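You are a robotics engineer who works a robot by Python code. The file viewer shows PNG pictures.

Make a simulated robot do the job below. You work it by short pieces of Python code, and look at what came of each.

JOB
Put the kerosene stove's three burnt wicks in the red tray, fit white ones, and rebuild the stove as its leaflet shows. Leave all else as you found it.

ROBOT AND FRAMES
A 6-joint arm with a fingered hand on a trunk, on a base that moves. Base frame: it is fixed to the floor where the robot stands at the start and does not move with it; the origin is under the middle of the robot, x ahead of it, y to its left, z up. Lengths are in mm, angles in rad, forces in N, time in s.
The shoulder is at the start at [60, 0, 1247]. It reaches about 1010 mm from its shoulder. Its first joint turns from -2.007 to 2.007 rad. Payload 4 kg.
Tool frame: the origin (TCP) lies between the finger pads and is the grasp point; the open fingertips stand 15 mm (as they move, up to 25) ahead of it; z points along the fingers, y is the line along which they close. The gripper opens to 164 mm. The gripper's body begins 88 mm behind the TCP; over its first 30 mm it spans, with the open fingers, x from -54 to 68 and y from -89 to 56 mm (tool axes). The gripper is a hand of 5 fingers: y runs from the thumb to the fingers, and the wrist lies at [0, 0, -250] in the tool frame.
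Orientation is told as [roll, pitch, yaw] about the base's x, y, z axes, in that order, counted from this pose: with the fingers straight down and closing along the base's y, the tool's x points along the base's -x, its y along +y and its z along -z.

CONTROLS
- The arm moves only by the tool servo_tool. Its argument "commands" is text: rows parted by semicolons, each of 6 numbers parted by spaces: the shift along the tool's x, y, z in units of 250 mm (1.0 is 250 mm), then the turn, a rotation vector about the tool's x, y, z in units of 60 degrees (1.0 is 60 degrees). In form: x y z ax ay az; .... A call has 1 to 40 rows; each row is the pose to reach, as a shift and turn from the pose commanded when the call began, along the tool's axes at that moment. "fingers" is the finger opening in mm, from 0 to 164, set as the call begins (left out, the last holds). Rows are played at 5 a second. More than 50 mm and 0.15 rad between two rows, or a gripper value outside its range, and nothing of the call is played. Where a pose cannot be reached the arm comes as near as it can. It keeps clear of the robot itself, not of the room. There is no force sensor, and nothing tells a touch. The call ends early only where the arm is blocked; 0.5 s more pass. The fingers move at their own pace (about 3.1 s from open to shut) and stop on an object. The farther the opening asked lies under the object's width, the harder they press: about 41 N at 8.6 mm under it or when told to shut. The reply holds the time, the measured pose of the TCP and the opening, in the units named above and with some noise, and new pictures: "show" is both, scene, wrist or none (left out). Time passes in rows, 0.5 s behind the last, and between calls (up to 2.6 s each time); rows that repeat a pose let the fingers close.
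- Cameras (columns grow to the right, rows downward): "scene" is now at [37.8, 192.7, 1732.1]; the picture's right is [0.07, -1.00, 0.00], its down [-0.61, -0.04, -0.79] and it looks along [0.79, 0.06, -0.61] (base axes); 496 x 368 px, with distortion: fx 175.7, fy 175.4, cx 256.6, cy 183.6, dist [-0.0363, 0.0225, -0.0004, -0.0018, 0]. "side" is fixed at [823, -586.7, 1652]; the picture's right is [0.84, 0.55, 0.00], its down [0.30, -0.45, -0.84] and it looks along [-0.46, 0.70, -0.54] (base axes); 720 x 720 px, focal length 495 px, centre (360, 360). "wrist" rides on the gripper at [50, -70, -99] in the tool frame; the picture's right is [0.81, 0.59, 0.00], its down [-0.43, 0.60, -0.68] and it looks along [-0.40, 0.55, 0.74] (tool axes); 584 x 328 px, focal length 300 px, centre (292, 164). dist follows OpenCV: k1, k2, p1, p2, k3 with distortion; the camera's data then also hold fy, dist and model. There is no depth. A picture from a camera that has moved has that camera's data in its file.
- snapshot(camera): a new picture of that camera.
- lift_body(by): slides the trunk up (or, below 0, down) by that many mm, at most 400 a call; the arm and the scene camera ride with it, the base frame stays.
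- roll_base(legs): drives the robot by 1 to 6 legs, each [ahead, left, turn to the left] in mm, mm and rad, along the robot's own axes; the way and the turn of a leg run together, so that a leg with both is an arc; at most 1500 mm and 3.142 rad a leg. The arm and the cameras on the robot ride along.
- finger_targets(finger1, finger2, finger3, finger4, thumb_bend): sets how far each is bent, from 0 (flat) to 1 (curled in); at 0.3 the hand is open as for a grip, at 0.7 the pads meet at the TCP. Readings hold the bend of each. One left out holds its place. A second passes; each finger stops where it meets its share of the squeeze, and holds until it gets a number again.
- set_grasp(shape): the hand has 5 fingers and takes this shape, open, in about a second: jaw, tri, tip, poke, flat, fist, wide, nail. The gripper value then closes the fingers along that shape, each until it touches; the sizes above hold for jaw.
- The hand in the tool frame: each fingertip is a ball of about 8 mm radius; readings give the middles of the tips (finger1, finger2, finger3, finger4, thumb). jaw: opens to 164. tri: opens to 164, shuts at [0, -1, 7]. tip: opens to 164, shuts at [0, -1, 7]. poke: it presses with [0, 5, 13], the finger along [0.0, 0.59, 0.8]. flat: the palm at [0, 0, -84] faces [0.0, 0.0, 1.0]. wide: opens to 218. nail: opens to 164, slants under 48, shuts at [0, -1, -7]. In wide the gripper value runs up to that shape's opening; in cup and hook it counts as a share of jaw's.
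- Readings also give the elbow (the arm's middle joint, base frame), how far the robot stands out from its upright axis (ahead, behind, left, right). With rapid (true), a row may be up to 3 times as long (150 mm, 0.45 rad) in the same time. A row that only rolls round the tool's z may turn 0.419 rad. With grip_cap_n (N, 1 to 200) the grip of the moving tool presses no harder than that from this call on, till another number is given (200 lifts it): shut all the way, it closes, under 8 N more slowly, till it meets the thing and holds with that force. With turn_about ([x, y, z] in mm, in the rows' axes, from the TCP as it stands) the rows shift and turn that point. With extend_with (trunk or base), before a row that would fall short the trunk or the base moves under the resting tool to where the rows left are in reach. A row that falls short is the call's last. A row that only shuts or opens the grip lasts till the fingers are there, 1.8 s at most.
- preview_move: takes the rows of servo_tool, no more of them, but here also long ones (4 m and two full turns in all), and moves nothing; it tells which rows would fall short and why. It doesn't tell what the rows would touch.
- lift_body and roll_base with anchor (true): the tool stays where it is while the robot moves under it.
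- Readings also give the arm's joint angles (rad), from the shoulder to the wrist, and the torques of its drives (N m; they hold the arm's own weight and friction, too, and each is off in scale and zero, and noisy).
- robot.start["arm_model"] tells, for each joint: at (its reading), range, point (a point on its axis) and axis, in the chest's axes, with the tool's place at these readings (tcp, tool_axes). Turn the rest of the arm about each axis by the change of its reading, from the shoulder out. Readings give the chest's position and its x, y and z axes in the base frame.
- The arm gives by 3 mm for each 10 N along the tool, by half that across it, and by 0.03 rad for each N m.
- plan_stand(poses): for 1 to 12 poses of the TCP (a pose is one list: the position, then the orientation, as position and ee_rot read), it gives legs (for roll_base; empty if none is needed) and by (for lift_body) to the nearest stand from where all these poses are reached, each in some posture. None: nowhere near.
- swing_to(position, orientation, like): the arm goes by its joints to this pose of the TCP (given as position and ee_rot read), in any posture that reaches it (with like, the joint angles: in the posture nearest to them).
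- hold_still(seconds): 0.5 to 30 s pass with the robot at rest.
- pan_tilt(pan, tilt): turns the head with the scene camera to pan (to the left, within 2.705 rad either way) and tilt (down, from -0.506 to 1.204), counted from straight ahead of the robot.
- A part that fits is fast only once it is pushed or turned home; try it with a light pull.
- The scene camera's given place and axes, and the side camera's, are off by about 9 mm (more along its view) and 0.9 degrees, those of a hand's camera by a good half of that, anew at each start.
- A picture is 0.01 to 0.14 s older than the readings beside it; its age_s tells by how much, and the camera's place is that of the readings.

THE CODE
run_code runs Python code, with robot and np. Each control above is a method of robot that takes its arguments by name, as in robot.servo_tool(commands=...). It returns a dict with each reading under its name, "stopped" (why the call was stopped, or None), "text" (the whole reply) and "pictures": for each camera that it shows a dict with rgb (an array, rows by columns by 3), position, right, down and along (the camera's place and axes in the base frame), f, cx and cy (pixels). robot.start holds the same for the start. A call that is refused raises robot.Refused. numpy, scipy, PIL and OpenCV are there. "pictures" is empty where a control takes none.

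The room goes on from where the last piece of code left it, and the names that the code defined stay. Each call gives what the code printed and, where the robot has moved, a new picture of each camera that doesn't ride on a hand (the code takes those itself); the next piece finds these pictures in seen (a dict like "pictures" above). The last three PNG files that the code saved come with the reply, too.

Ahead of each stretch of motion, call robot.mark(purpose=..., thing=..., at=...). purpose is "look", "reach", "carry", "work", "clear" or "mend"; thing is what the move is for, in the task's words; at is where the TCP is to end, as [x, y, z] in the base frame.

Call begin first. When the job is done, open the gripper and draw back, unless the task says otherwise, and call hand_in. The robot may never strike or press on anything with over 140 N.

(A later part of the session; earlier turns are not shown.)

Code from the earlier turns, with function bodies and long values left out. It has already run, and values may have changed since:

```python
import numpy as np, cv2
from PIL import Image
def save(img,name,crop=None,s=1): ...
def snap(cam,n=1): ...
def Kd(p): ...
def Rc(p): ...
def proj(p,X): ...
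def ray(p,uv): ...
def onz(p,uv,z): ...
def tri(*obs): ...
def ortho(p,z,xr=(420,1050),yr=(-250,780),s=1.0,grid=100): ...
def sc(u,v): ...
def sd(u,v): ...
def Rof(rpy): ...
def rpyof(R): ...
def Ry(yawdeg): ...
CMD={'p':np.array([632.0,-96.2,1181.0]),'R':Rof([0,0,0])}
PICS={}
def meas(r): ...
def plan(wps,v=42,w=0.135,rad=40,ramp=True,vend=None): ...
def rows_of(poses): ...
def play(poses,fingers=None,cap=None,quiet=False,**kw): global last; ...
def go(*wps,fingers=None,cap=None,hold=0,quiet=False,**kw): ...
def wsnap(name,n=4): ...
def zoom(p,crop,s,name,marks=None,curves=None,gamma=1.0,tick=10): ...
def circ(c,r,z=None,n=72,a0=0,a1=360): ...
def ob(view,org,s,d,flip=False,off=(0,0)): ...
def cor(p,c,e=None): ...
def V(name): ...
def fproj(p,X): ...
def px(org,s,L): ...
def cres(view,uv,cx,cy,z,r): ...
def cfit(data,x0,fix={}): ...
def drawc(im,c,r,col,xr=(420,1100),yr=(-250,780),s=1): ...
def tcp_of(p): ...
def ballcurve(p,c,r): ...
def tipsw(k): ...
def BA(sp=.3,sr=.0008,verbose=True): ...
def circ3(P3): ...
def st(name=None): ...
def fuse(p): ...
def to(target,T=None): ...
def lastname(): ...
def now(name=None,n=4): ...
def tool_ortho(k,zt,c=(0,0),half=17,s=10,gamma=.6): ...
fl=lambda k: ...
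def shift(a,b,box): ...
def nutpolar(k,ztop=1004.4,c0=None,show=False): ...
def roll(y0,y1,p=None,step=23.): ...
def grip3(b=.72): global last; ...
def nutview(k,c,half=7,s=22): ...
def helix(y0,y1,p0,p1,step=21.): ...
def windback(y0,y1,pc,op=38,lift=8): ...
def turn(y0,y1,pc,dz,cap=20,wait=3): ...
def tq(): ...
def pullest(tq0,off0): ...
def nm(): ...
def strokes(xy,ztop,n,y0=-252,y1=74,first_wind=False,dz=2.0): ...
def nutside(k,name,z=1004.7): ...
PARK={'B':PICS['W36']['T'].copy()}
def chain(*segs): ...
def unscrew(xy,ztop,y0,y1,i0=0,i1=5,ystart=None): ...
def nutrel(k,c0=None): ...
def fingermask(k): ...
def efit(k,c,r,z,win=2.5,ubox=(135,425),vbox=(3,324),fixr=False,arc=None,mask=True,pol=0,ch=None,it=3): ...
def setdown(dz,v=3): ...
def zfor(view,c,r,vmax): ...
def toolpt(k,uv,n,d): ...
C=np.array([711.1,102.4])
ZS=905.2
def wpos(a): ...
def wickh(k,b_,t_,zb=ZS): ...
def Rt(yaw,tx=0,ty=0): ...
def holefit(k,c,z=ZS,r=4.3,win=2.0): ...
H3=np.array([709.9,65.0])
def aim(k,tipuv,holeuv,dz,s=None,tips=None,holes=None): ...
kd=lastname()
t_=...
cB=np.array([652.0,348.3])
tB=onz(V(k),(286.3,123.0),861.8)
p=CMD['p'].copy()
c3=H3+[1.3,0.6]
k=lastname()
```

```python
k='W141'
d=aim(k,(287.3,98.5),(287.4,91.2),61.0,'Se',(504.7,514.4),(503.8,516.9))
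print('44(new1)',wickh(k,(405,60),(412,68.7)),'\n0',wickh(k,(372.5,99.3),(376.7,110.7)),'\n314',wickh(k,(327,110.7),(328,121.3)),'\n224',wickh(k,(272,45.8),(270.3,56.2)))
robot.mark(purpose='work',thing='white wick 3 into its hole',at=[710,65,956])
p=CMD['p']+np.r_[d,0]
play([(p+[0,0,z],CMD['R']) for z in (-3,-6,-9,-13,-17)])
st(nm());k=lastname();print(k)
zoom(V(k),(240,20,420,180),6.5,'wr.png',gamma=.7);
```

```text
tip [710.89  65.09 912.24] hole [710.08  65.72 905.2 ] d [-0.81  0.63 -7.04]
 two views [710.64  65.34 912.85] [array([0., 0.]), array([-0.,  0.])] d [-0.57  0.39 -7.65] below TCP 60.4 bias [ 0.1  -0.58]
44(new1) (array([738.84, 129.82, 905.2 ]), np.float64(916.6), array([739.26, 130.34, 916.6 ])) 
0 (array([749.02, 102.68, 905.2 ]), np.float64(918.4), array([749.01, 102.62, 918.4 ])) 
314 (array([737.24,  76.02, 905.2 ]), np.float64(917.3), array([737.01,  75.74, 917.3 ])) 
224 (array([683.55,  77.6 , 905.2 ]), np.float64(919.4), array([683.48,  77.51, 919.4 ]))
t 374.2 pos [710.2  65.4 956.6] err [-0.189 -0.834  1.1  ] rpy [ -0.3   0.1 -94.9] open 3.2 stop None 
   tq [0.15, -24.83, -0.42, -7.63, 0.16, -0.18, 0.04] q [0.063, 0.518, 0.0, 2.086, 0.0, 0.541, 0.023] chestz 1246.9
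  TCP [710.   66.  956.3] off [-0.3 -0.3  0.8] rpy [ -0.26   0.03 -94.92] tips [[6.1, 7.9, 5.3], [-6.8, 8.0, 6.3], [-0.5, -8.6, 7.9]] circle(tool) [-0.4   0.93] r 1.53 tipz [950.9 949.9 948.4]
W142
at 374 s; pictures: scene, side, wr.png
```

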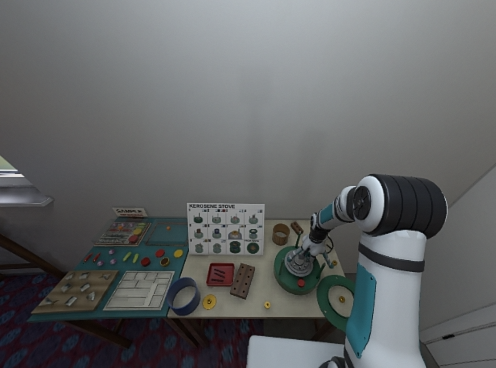

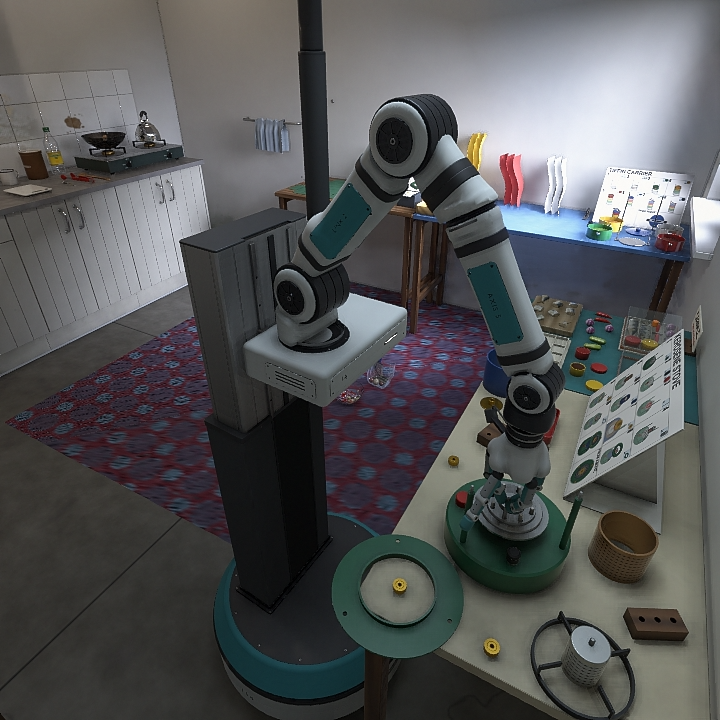

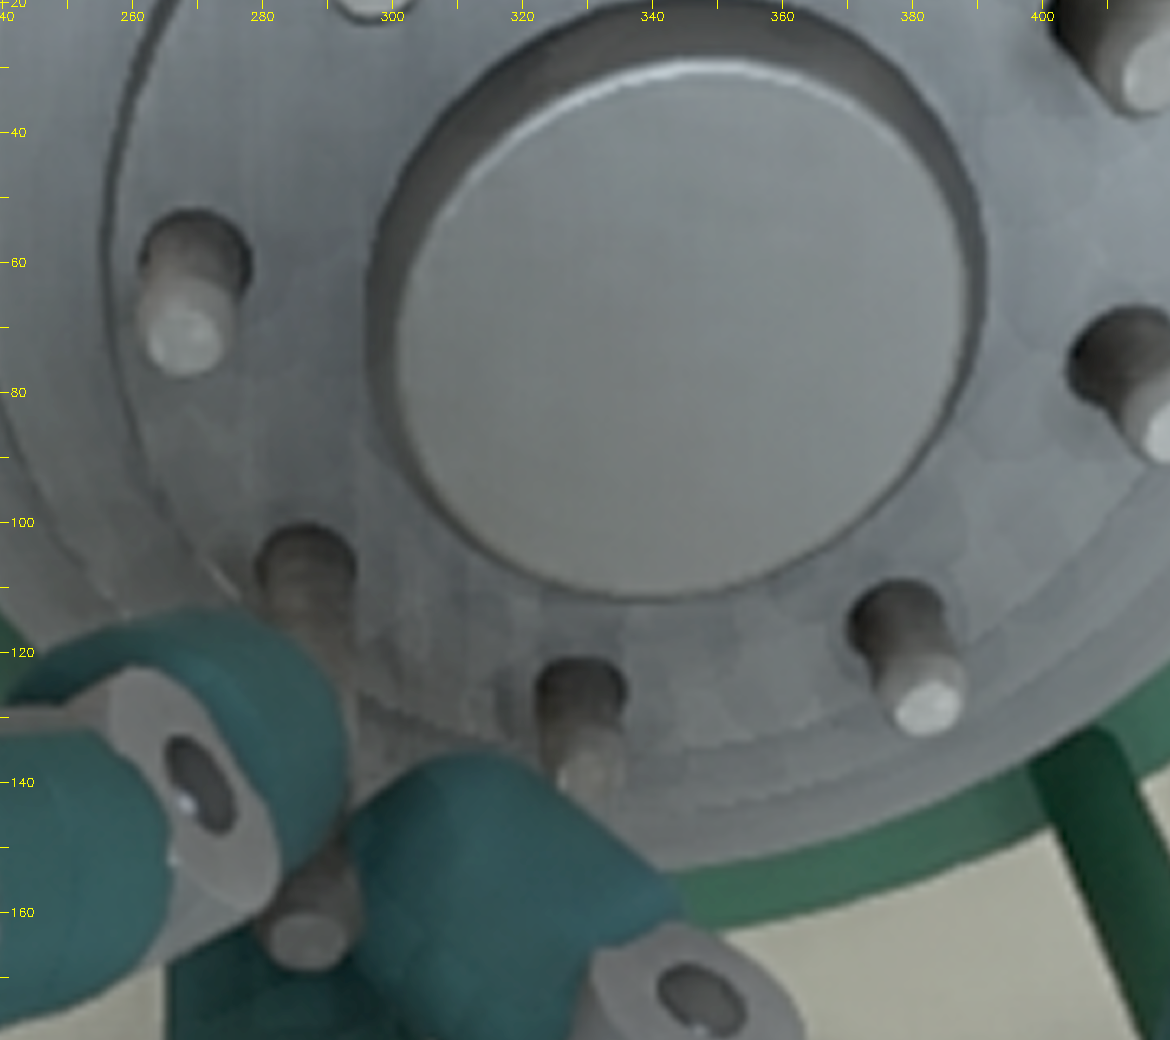

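```python
robot.mark(purpose='work',thing='white wick 3 into its hole',at=[710,66,921])
t_=to((709.8,66.0,921.5))
go(t_,v=9)
st(nm());kd=lastname()
robot.mark(purpose='clear',thing='white wick 3',at=[710,66,1045])
p=CMD['p'].copy()
play([(p+[0,0,z],CMD['R']) for z in (1.5,2.5,4,10,30,60,92,115,125)],fingers=13)
st(nm());k=lastname();print(k)
zoom(V(k),(240,0,400,130),7,'wr.png',gamma=.7);
PICS['Sf']=snap('side',12);PICS['Cf']=snap('scene',10)
zoom(V('Sf'),(470,465,560,545),12,'side.png',gamma=.7);
print('new1 top',tri((V('W130'),(284.5,117.6)),(V('W141'),(412,68.7))))
print('0 top',tri((V('W130'),(252.5,74.3)),(V('W141'),(376.7,110.7))))
```

```text
t 375.5 pos [710.4  65.7 924.3] err [ 0.256 -0.578  3.569] rpy [ -0.2   0.1 -94.9] open 3.4 stop None 
   tq [0.42, -21.91, -0.41, -5.66, 0.12, -0.2, -0.01] q [0.065, 0.599, 0.0, 2.07, 0.002, 0.475, 0.021] chestz 1247.1
  TCP [709.8  65.9 923.6] off [-0.3 -0.4  2.9] rpy [ -0.22  -0.03 -94.89] tips [[6.1, 7.9, 5.3], [-6.8, 8.0, 6.3], [-0.1, -8.2, 5.7]] circle(tool) [-0.4   1.16] r 1.37 tipz [918.3 917.3 918. ]
t 377.7 pos [ 709.4   66.7 1045.9] err [-0.744  0.422  0.169] rpy [ -0.2   0.1 -94.9] open 11.6 stop None 
   tq [0.54, -22.67, -0.65, -9.59, 0.08, 0.0, 0.04] q [0.063, 0.319, 0.0, 2.082, 0.0, 0.744, 0.024] chestz 1246.9
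  TCP [ 709.5   66.4 1046.1] off [-0.6  0.1  0.4] rpy [ -0.21   0.   -94.95] tips [[7.8, 10.8, 7.4], [-7.9, 10.8, 7.0], [-0.1, -13.6, 7.2]] circle(tool) [-0.05 -0.14] r 5.46 tipz [1038.7 1039.1 1039. ]
W144
new1 top (array([738.642, 130.163, 917.113]), [array([-0.3,  0.4]), array([-0.5, -0.2])])
0 top (array([749.467, 102.254, 917.206]), [array([-0.4,  0.6]), array([-0.6, -0.2])])
at 378 s; pictures: scene, side, wr.png, side.png
```

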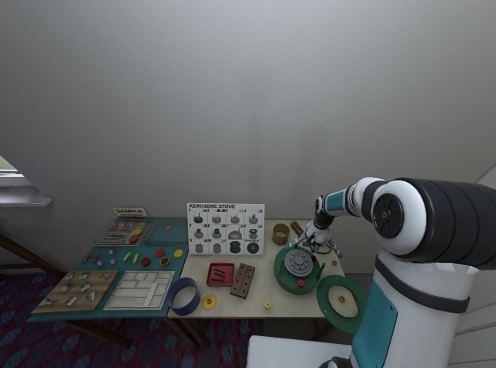

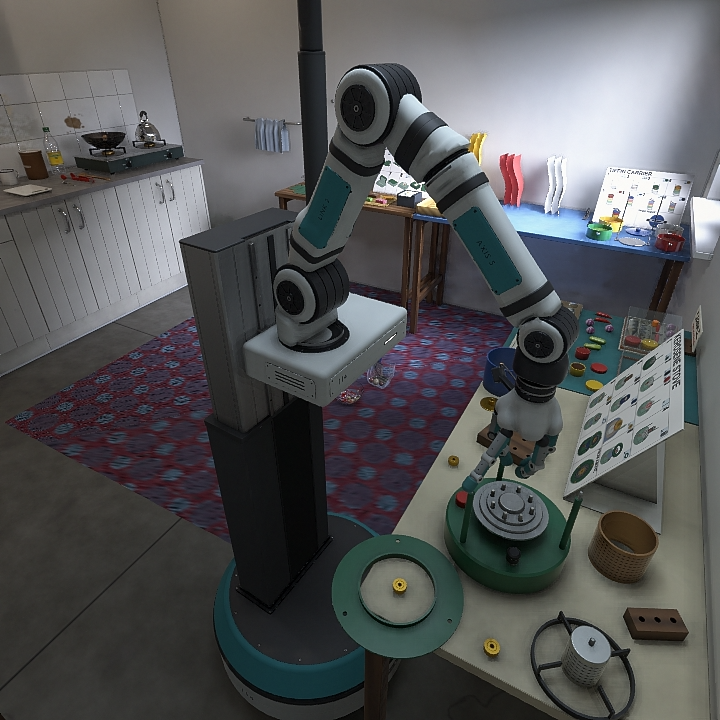

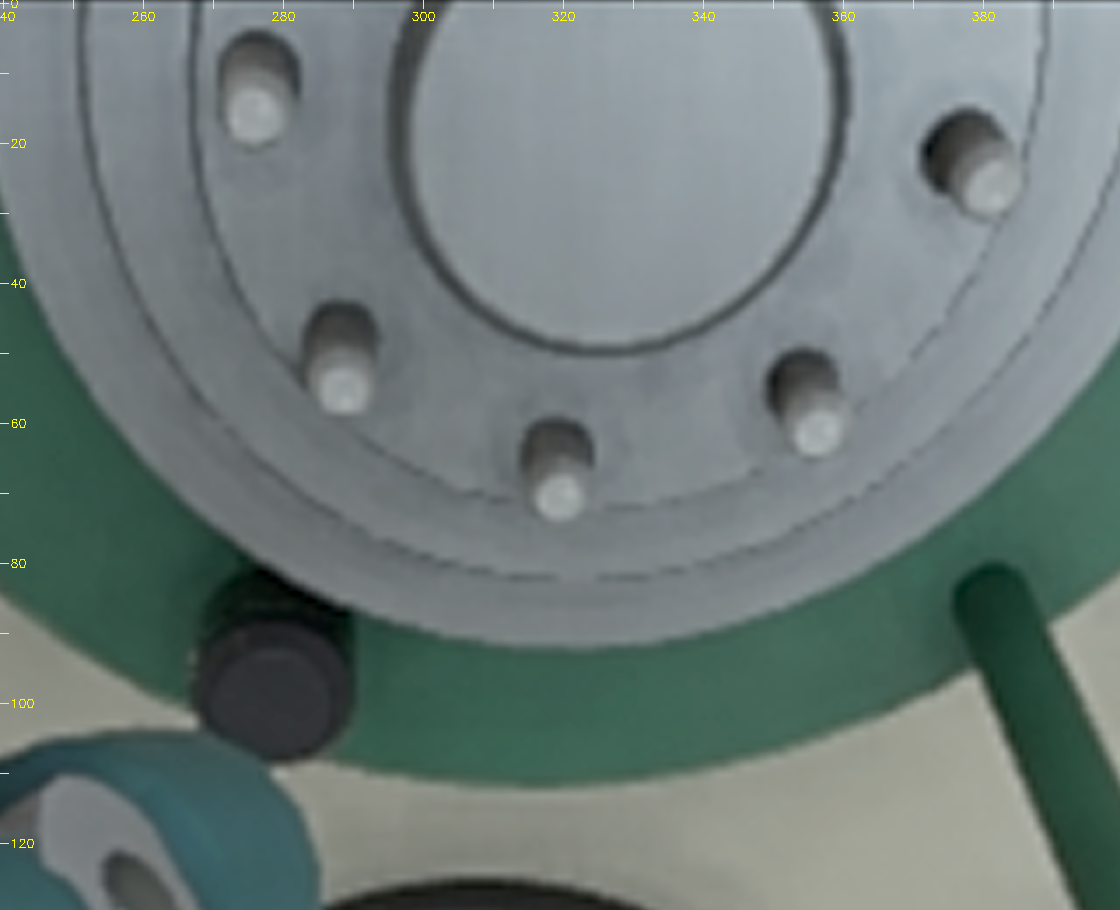

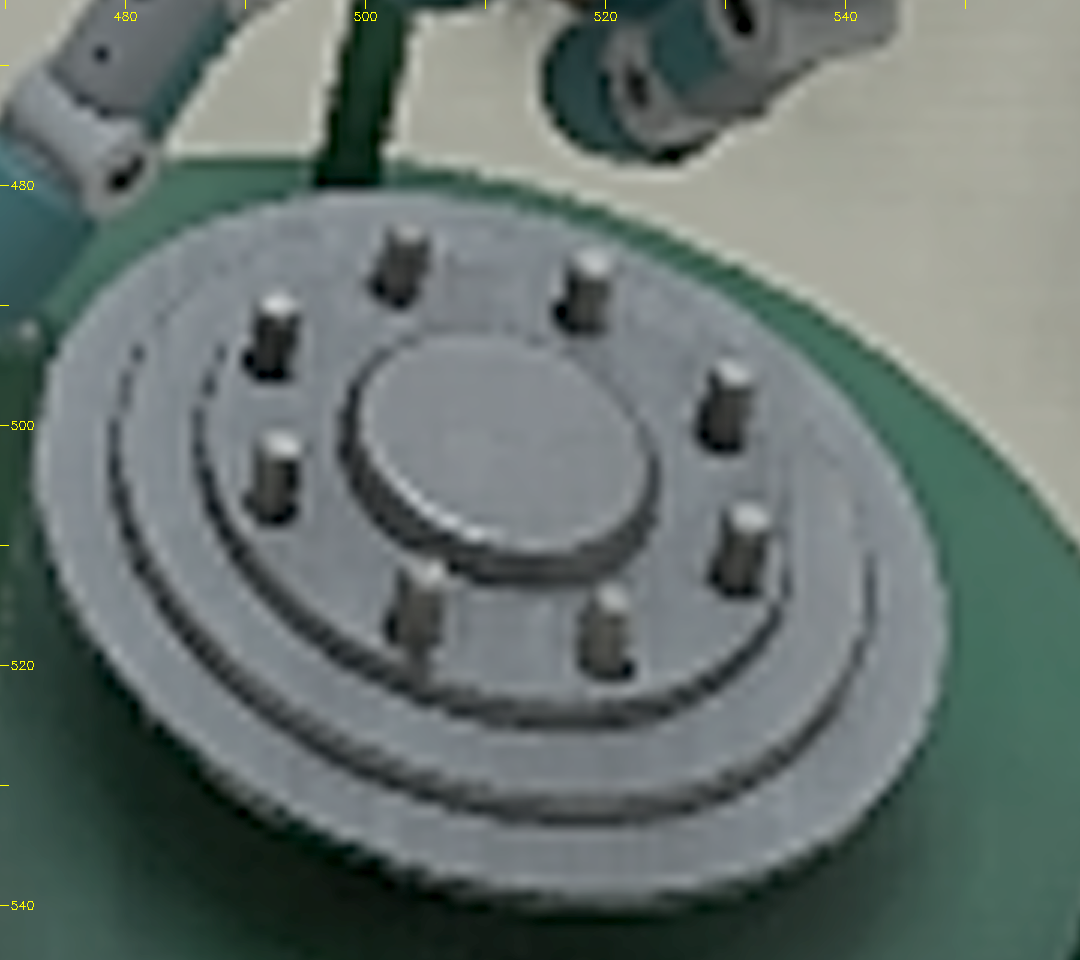

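```python
print([k for k in PICS if k[0]!='W'])
p0=robot.start['pictures']['side'];PICS['Sstart']=p0
a=ortho(V('Sstart'),824,xr=(500,760),yr=(260,600),s=2.2,grid=50);b=ortho(V('Sf'),824,xr=(500,760),yr=(260,600),s=2.2,grid=50)
b=ortho(V('Sd'),824,xr=(500,760),yr=(260,600),s=2.2,grid=50)
Image.fromarray(np.hstack([a,b])).save('o.png')
print(PARK)
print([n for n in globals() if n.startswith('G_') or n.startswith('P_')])
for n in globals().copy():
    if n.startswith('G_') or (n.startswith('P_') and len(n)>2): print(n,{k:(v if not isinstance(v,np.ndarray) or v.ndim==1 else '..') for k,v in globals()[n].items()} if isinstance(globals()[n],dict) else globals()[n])
```

```text
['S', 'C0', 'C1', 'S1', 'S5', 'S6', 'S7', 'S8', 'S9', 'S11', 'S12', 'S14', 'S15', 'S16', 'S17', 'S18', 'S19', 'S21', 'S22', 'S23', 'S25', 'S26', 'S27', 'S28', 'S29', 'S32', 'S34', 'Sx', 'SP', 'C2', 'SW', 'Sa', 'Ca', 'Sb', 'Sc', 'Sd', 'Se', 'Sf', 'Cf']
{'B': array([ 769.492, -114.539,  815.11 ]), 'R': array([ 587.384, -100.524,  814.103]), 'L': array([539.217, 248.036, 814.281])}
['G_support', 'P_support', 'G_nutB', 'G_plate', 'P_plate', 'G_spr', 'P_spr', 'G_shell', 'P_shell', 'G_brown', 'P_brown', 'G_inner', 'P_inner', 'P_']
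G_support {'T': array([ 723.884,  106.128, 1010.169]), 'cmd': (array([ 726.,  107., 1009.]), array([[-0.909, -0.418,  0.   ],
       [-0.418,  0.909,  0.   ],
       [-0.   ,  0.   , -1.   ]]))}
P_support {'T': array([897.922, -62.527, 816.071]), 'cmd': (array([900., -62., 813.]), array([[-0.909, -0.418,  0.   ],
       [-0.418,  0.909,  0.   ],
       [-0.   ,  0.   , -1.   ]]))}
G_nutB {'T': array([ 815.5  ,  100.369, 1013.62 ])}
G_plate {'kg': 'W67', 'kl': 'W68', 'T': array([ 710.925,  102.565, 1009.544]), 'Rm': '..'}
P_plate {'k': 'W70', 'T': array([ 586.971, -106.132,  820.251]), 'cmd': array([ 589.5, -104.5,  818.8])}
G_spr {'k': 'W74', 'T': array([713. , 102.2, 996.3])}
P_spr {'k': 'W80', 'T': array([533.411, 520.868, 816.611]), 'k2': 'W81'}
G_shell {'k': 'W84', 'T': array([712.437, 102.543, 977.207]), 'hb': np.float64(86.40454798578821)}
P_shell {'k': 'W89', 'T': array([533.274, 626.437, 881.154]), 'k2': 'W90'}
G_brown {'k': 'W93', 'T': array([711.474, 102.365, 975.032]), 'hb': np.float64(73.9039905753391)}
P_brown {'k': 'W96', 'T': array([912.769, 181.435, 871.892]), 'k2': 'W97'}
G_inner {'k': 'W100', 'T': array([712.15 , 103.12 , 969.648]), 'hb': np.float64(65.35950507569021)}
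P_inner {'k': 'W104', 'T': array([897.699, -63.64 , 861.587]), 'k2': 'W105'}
at 378 s; pictures: o.png
```

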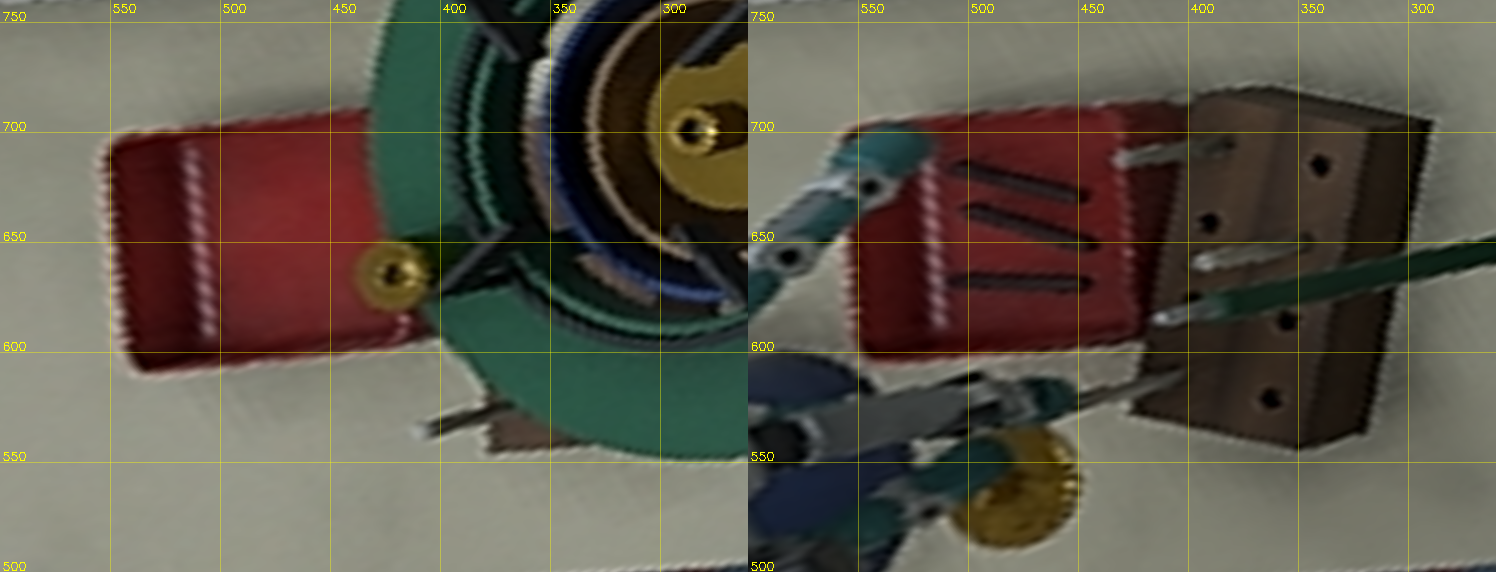

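```python
ims=[PICS[k]['rgb'] for k in ('W100','W101','W104','W105')]
Image.fromarray(np.vstack([np.hstack(ims[:2]),np.hstack(ims[2:])])).resize((1460,820),Image.BICUBIC).save('o.png')
for k in ('W98','W99','W100','W101','W102','W103','W104','W105'): print(k,PICS[k]['T'].round(1),PICS[k]['tips'].round(0).tolist())
```

```text
W98 [ 710.2  103.1 1043.1] [[44.0, -13.0, 6.0], [26.0, 36.0, 7.0], [-27.0, 36.0, 6.0], [-42.0, -14.0, 6.0], [1.0, -44.0, 6.0]]
W99 [713.3 102.6 969.9] [[44.0, -13.0, 6.0], [26.0, 36.0, 7.0], [-27.0, 36.0, 6.0], [-42.0, -14.0, 6.0], [1.0, -44.0, 6.0]]
W100 [712.2 103.1 969.6] [[32.0, -10.0, 6.0], [20.0, 28.0, 6.0], [-20.0, 28.0, 6.0], [-32.0, -11.0, 7.0], [0.0, -33.0, 6.0]]
W101 [711.6 103.2 982. ] [[32.0, -10.0, 6.0], [20.0, 28.0, 6.0], [-20.0, 28.0, 6.0], [-32.0, -11.0, 7.0], [0.0, -33.0, 6.0]]
W102 [898.  -64.2 866.8] [[32.0, -10.0, 6.0], [20.0, 27.0, 6.0], [-20.0, 28.0, 6.0], [-32.0, -11.0, 7.0], [0.0, -33.0, 6.0]]
W103 [896.9 -62.9 861.9] [[32.0, -10.0, 6.0], [20.0, 27.0, 6.0], [-20.0, 28.0, 6.0], [-32.0, -11.0, 7.0], [0.0, -33.0, 6.0]]
W104 [897.7 -63.6 861.6] [[32.0, -10.0, 6.0], [20.0, 27.0, 6.0], [-20.0, 28.0, 6.0], [-32.0, -11.0, 7.0], [0.0, -33.0, 6.0]]
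W105 [898.3 -61.7 923. ] [[43.0, -14.0, 7.0], [26.0, 36.0, 7.0], [-27.0, 36.0, 6.0], [-43.0, -14.0, 6.0], [-0.0, -44.0, 7.0]]
at 378 s; pictures: o.png
```

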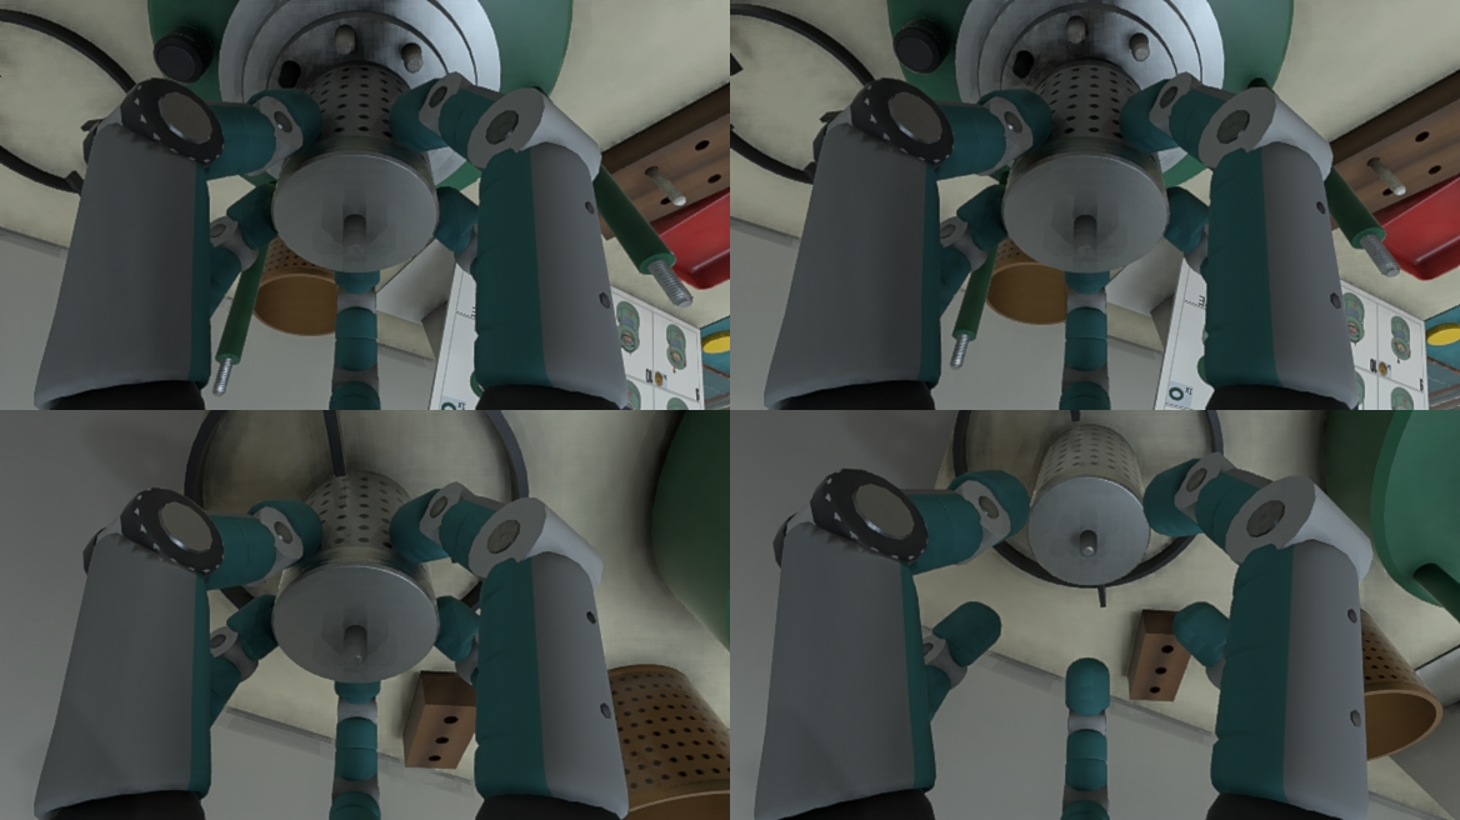

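```python
ci=efit('W105',(897.7,-63.0),28,868.0);print(ci)
print('ref',efit('W100',(712,103),28,976),PICS['W100']['T'],efit('W104',(897.7,-63),28,868),PICS['W104']['T'])
robot.mark(purpose='reach',thing='inner grey sleeve',at=[898,-63,862])
last=robot.set_grasp(shape='jaw')
c=ci[0][:2]+[1.8,0.3]
go(([830,-30,1040],-42),([*c,975],-19),([*c,862],-19),v=[44,40,30],rad=[50,35],fingers=74)
st(nm());k=lastname();print(k,efit(k,ci[0],28,868.0))
save(PICS[k]['rgb'],'wr.png',s=2)
```

```text
(array([897.51, -61.98, 868.  ]), np.float64(28.51), 0.15, 93)
ref (array([713.36, 103.72, 976.  ]), np.float64(29.12), 0.19, 67) [712.15  103.12  969.648] (array([898.12, -63.01, 868.  ]), np.float64(28.23), 0.12, 70) [897.699 -63.64  861.587]
t 382.3 pos [897.1 -63.6 862. ] err [-2.21 -1.92  0.  ] rpy [  0.1   0.1 -19.3] open 74.3 stop None 
   tq [0.23, -38.61, -0.53, -10.3, 0.03, -0.19, 0.06] q [0.243, 1.122, 0.0, 1.21, 0.005, 0.808, -1.48] chestz 1247.0
  TCP [897.7 -63.1 862. ] off [-1.6 -1.4 -0. ] rpy [  0.16   0.11 -19.32] tips [[26.5, 35.8, 6.4], [-24.9, 36.5, 6.0], [-0.3, -45.2, 6.6]] circle(tool) [ 0.3  -0.47] r 36.74 tipz [855.7 856.1 855.3]
W145 (array([897.08, -62.6 , 868.  ]), np.float64(28.06), 0.15, 90)
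at 382 s; pictures: scene, side, wr.png
```

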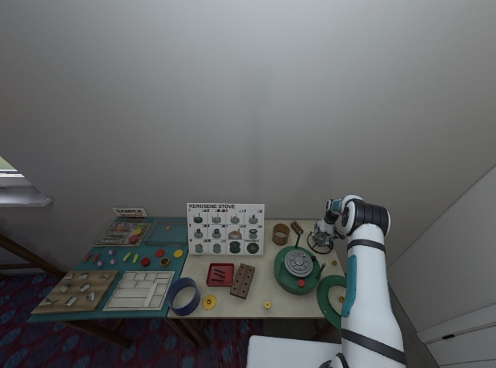

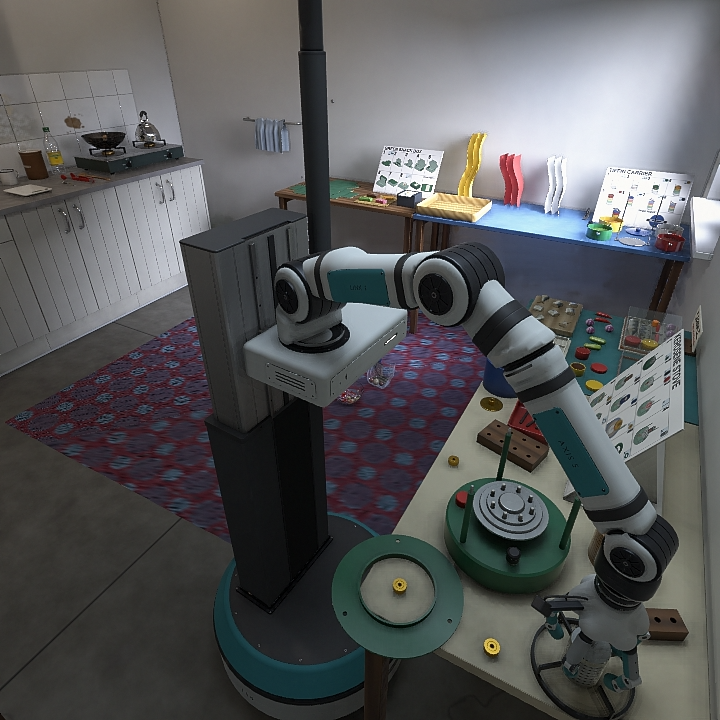

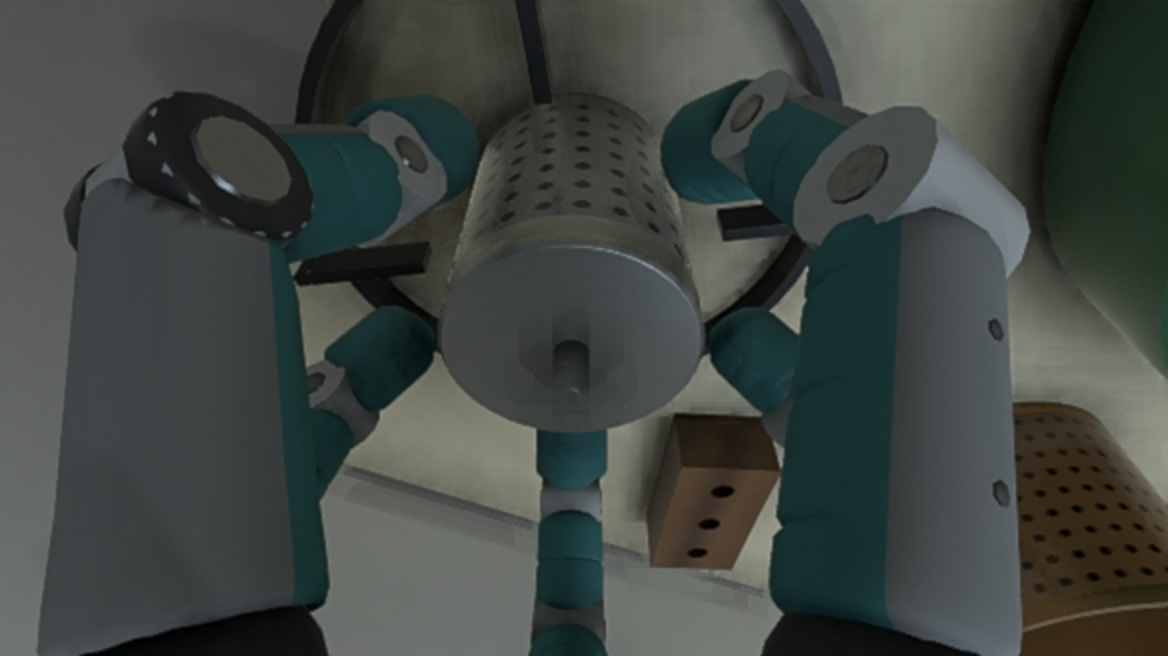

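```python
play([(CMD['p'].copy(),CMD['R'].copy())]*4,fingers=38,cap=15)
st(nm());kg=lastname();Tg=PICS[kg]['T'].copy()
robot.mark(purpose='carry',thing='inner grey sleeve',at=[711,103,986])
p=CMD['p'].copy()
go(p+[0,0,75],[850,-35,1025],[712.6,103.0,1030],[712.6,103.0,986],v=[24,42,44,20],rad=[30,50,22])
st(nm());k=lastname();print(k)
T=PICS[k]['T'];print('sleeve top',efit(k,T,28,T[2]+6.4),T,'step',efit(k,C,44.4,ZS,win=2))
save(PICS[k]['rgb'],'wr.png',s=2)
PICS['Se']=snap('side',10)
zoom(V('Se'),(465,450,565,545),10,'side.png',gamma=.7);
```

```text
t 384.0 pos [897.1 -63.5 861.7] err [-2.21 -1.82 -0.3 ] rpy [  0.1   0.2 -18.7] open 54.3 stop None 
   tq [0.37, -38.39, -0.28, -11.08, 0.06, -0.09, 0.05] q [0.243, 1.124, 0.0, 1.208, 0.003, 0.81, -1.489] chestz 1247.0
  TCP [897.3 -63.  861.8] off [-2.  -1.3 -0.2] rpy [  0.15   0.21 -18.8 ] tips [[20.6, 28.0, 6.7], [-20.2, 27.3, 6.0], [0.1, -33.1, 7.0]] circle(tool) [0.66 0.7 ] r 25.81 tipz [855.3 855.8 854.7]
t 387.1 pos [711.1 103.  986.8] err [-1.5  0.   0.8] rpy [  0.1   0.2 -18.7] open 54.2 stop None 
   tq [0.65, -24.96, -0.46, -8.68, 0.06, -0.16, 0.02] q [-0.019, 0.445, 0.0, 2.091, 0.005, 0.607, -1.227] chestz 1246.6
  TCP [710.6 103.4 987.1] off [-2.   0.4  1.1] rpy [  0.08   0.21 -18.79] tips [[20.7, 26.8, 6.6], [-20.2, 27.3, 6.0], [0.1, -33.1, 7.0]] circle(tool) [-0.08  0.45] r 25.55 tipz [980.6 981.1 980.1]
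W147
sleeve top (array([710.8 , 104.22, 993.5 ]), np.float64(28.32), 0.13, 88) [710.618 103.353 987.098] step (array([710.25, 102.42, 905.2 ]), np.float64(44.49), 0.1, 68)
at 387 s; pictures: scene, side, wr.png, side.png
```

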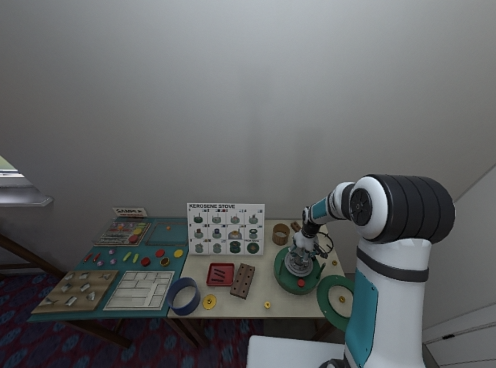

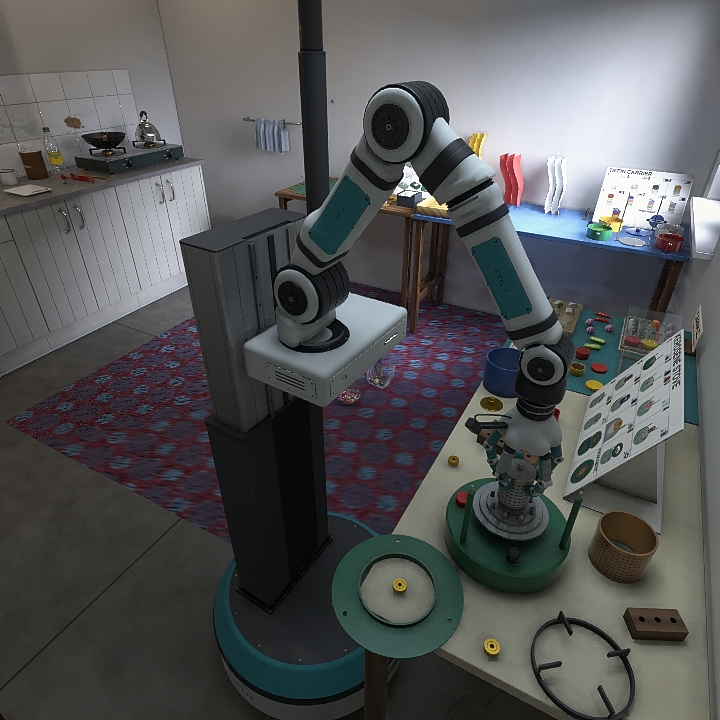

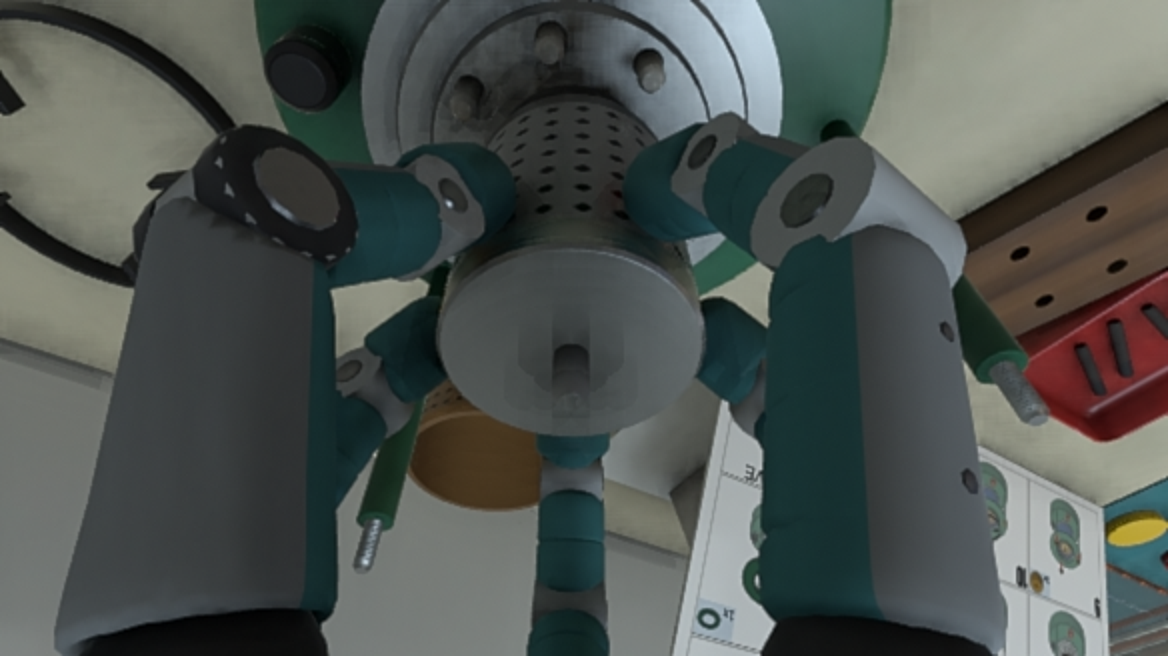

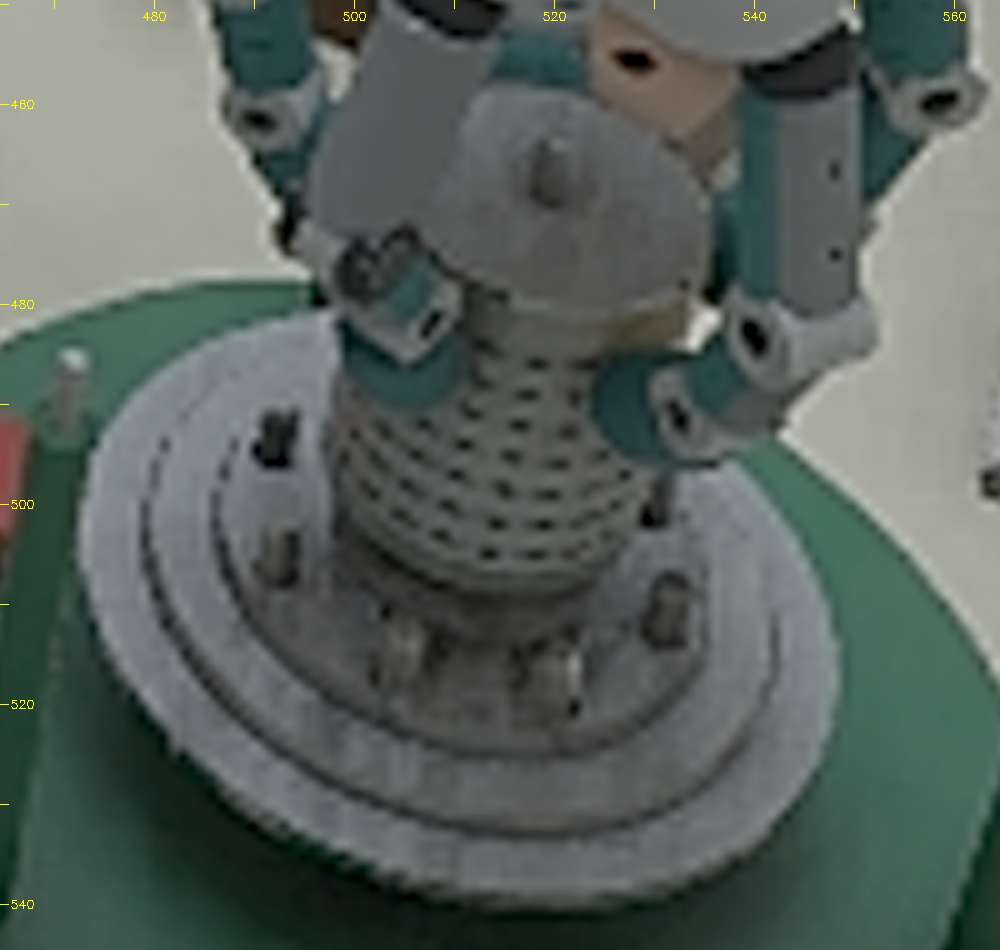

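```python
for k in ('W100','W101','W147'):
    T=PICS[k]['T']
    a=efit(k,T,28.2,T[2]+6.4,fixr=True);b=efit(k,C,44.4,ZS,win=2,fixr=True);c=efit(k,C,70,893,win=3);d=efit(k,C,57,900,win=2)
    print(k,T.round(1),'top',a,'\n    step',b,c,d,'\n    top-step',(a[0]-b[0]).round(2))
print(shift('W100','W147',(262,170,310,212)),shift('W100','W147',(262,62,310,112)))
a=zoom(V('W100'),(200,0,370,120),4,None,gamma=.6,curves=[circ(PICS['W100']['T'],28,ZS)]);b=zoom(V('W147'),(200,0,370,120),4,None,gamma=.6,curves=[circ(PICS['W147']['T'],28,PICS['W147']['T'][2]-64.4)])
Image.fromarray(np.hstack([a,b])).save('o.png')
```

```text
W100 [712.2 103.1 969.6] top (array([712.43, 103.3 , 976.05]), np.float64(28.2), 0.14, 88) 
    step (array([710.51, 102.76, 905.2 ]), np.float64(44.4), 0.1, 60) (array([710.71, 102.79, 893.  ]), np.float64(69.55), 0.09, 40) (array([710.04, 102.45, 900.  ]), np.float64(56.2), 0.08, 44) 
    top-step [ 1.92  0.54 70.85]
W101 [711.6 103.2 982. ] top (array([712.05, 103.59, 988.36]), np.float64(28.2), 0.13, 81) 
    step (array([709.99, 102.72, 905.2 ]), np.float64(44.4), 0.1, 65) (array([710.27, 102.86, 893.  ]), np.float64(69.68), 0.11, 35) (array([709.82, 102.66, 900.  ]), np.float64(56.48), 0.1, 40) 
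    top-step [ 2.06  0.87 83.16]
W147 [710.6 103.4 987.1] top (array([710.75, 104.18, 993.5 ]), np.float64(28.2), 0.15, 95) 
    step (array([710.17, 102.33, 905.2 ]), np.float64(44.4), 0.09, 69) (array([710.47, 102.49, 893.  ]), np.float64(69.63), 0.1, 33) (array([709.87, 102.18, 900.  ]), np.float64(56.38), 0.09, 42) 
    top-step [ 0.58  1.85 88.3 ]
(array([1.63, 0.75]), 0.991) (array([ 0.35, -0.16]), 0.845)
at 387 s; pictures: o.png
```

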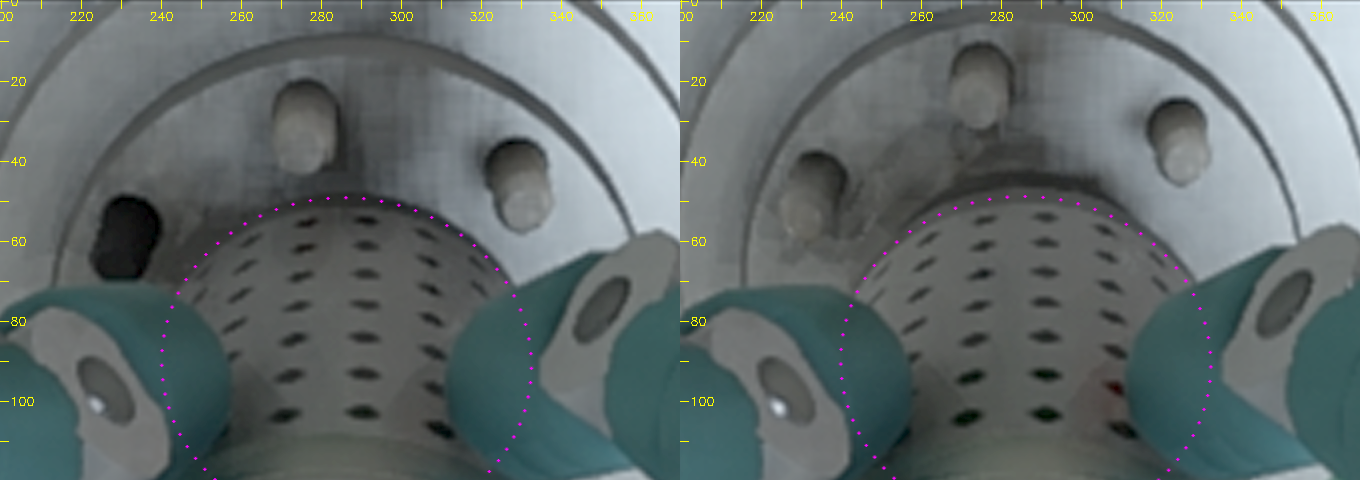

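```python
robot.mark(purpose='carry',thing='inner grey sleeve onto the burner',at=[711.5,102.5,969])
tq0=tq();p=CMD['p']+[0.8,-0.9,0]
play([(p+[0,0,z],CMD['R']) for z in (-4,-8,-11,-14,-17,-18.5)])
st(nm());k=lastname();print(k,tq()-tq0)
T=PICS[k]['T'];a=efit(k,T,28.2,T[2]+6.4,fixr=True);b=efit(k,C,44.4,ZS,win=2,fixr=True);print(a,b,a[0]-b[0])
print(shift('W147',k,(262,170,310,212)),shift('W147',k,(262,62,310,112)))
a=zoom(V('W100'),(200,0,370,120),4,None,gamma=.6);b=zoom(V(k),(200,0,370,120),4,None,gamma=.6)
Image.fromarray(np.hstack([a,b])).save('o.png')
```

```text
t 388.5 pos [711.9 102.4 967.9] err [-1.5  0.3  0.4] rpy [  0.1   0.2 -18.7] open 54.6 stop None 
   tq [0.69, -23.53, -0.65, -8.35, 0.24, -0.32, -0.01] q [-0.016, 0.49, 0.0, 2.084, 0.007, 0.567, -1.232] chestz 1246.6
  TCP [712.2 102.9 968.7] off [-1.2  0.8  1.2] rpy [  0.19   0.12 -18.75] tips [[20.7, 26.8, 6.6], [-20.2, 27.3, 6.0], [0.1, -33.1, 7.0]] circle(tool) [-0.08  0.45] r 25.55 tipz [962.3 962.8 961.6]
W148 [ 0.04  1.43 -0.19  0.33  0.18 -0.16 -0.03]
(array([712.32, 103.76, 975.13]), np.float64(28.2), 0.19, 72) (array([710.08, 103.21, 905.2 ]), np.float64(44.4), 0.11, 65) [ 2.24  0.55 69.93]
(array([-0.26,  0.19]), 0.995) (array([0.36, 0.04]), 0.949)
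at 389 s; pictures: scene, side, o.png
```

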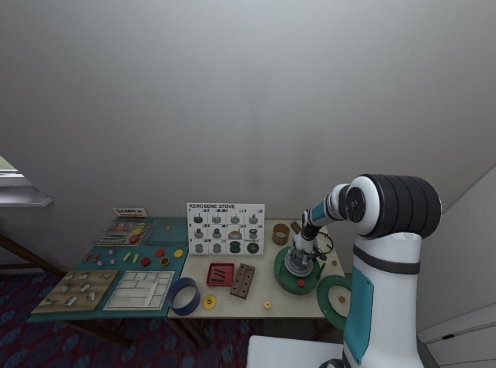

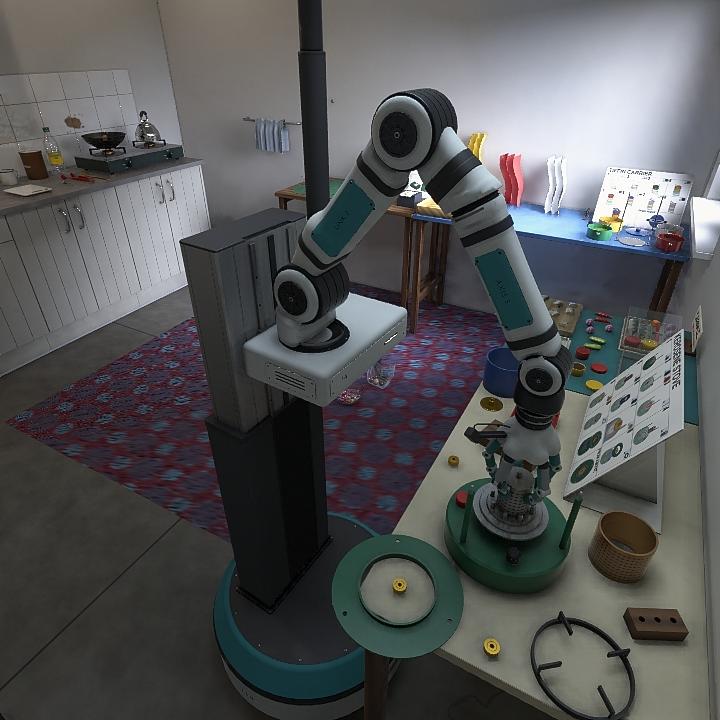

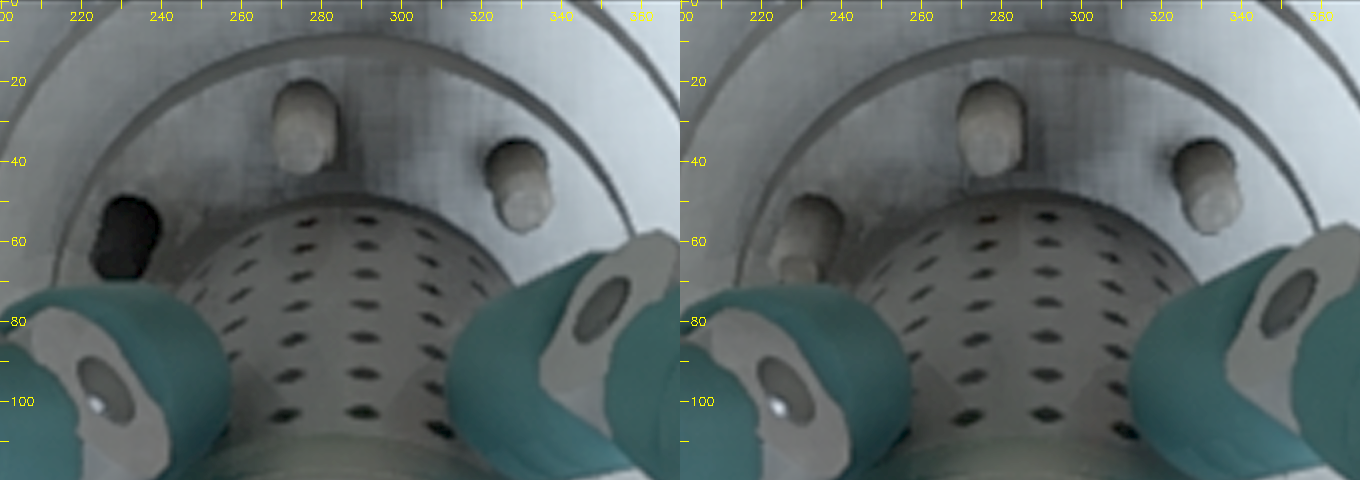

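```python
for k in ('W96','W97'): print(k,PICS[k]['T'].round(1),efit(k,(912,181),50.5,878.4))
cb=efit('W97',(912,181),50.5,878.4)[0]
robot.mark(purpose='clear',thing='inner grey sleeve',at=[712,103,1040])
p=CMD['p'].copy()
play([(p+[0,0,z],CMD['R']) for z in (0.5,1,8,28,50)],fingers=118,quiet=True)
now(nm());k1=lastname();print(k1,'sleeve on stove',efit(k1,C,28.2,976),efit(k1,C,44.4,ZS,win=2,fixr=True))
save(PICS[k1]['rgb'],'wr0.png',s=2)
```

```text
W96 [912.8 181.4 871.9] (array([911.38, 181.21, 878.4 ]), np.float64(50.86), 0.17, 119)
W97 [912.3 181.1 918.4] (array([910.04, 180.39, 878.4 ]), np.float64(50.6), 0.11, 145)
W149 sleeve on stove (array([712.3 , 103.21, 976.  ]), np.float64(28.25), 0.15, 115) (array([710.4 , 103.04, 905.2 ]), np.float64(44.4), 0.11, 60)
at 392 s; pictures: scene, side, wr0.png
```

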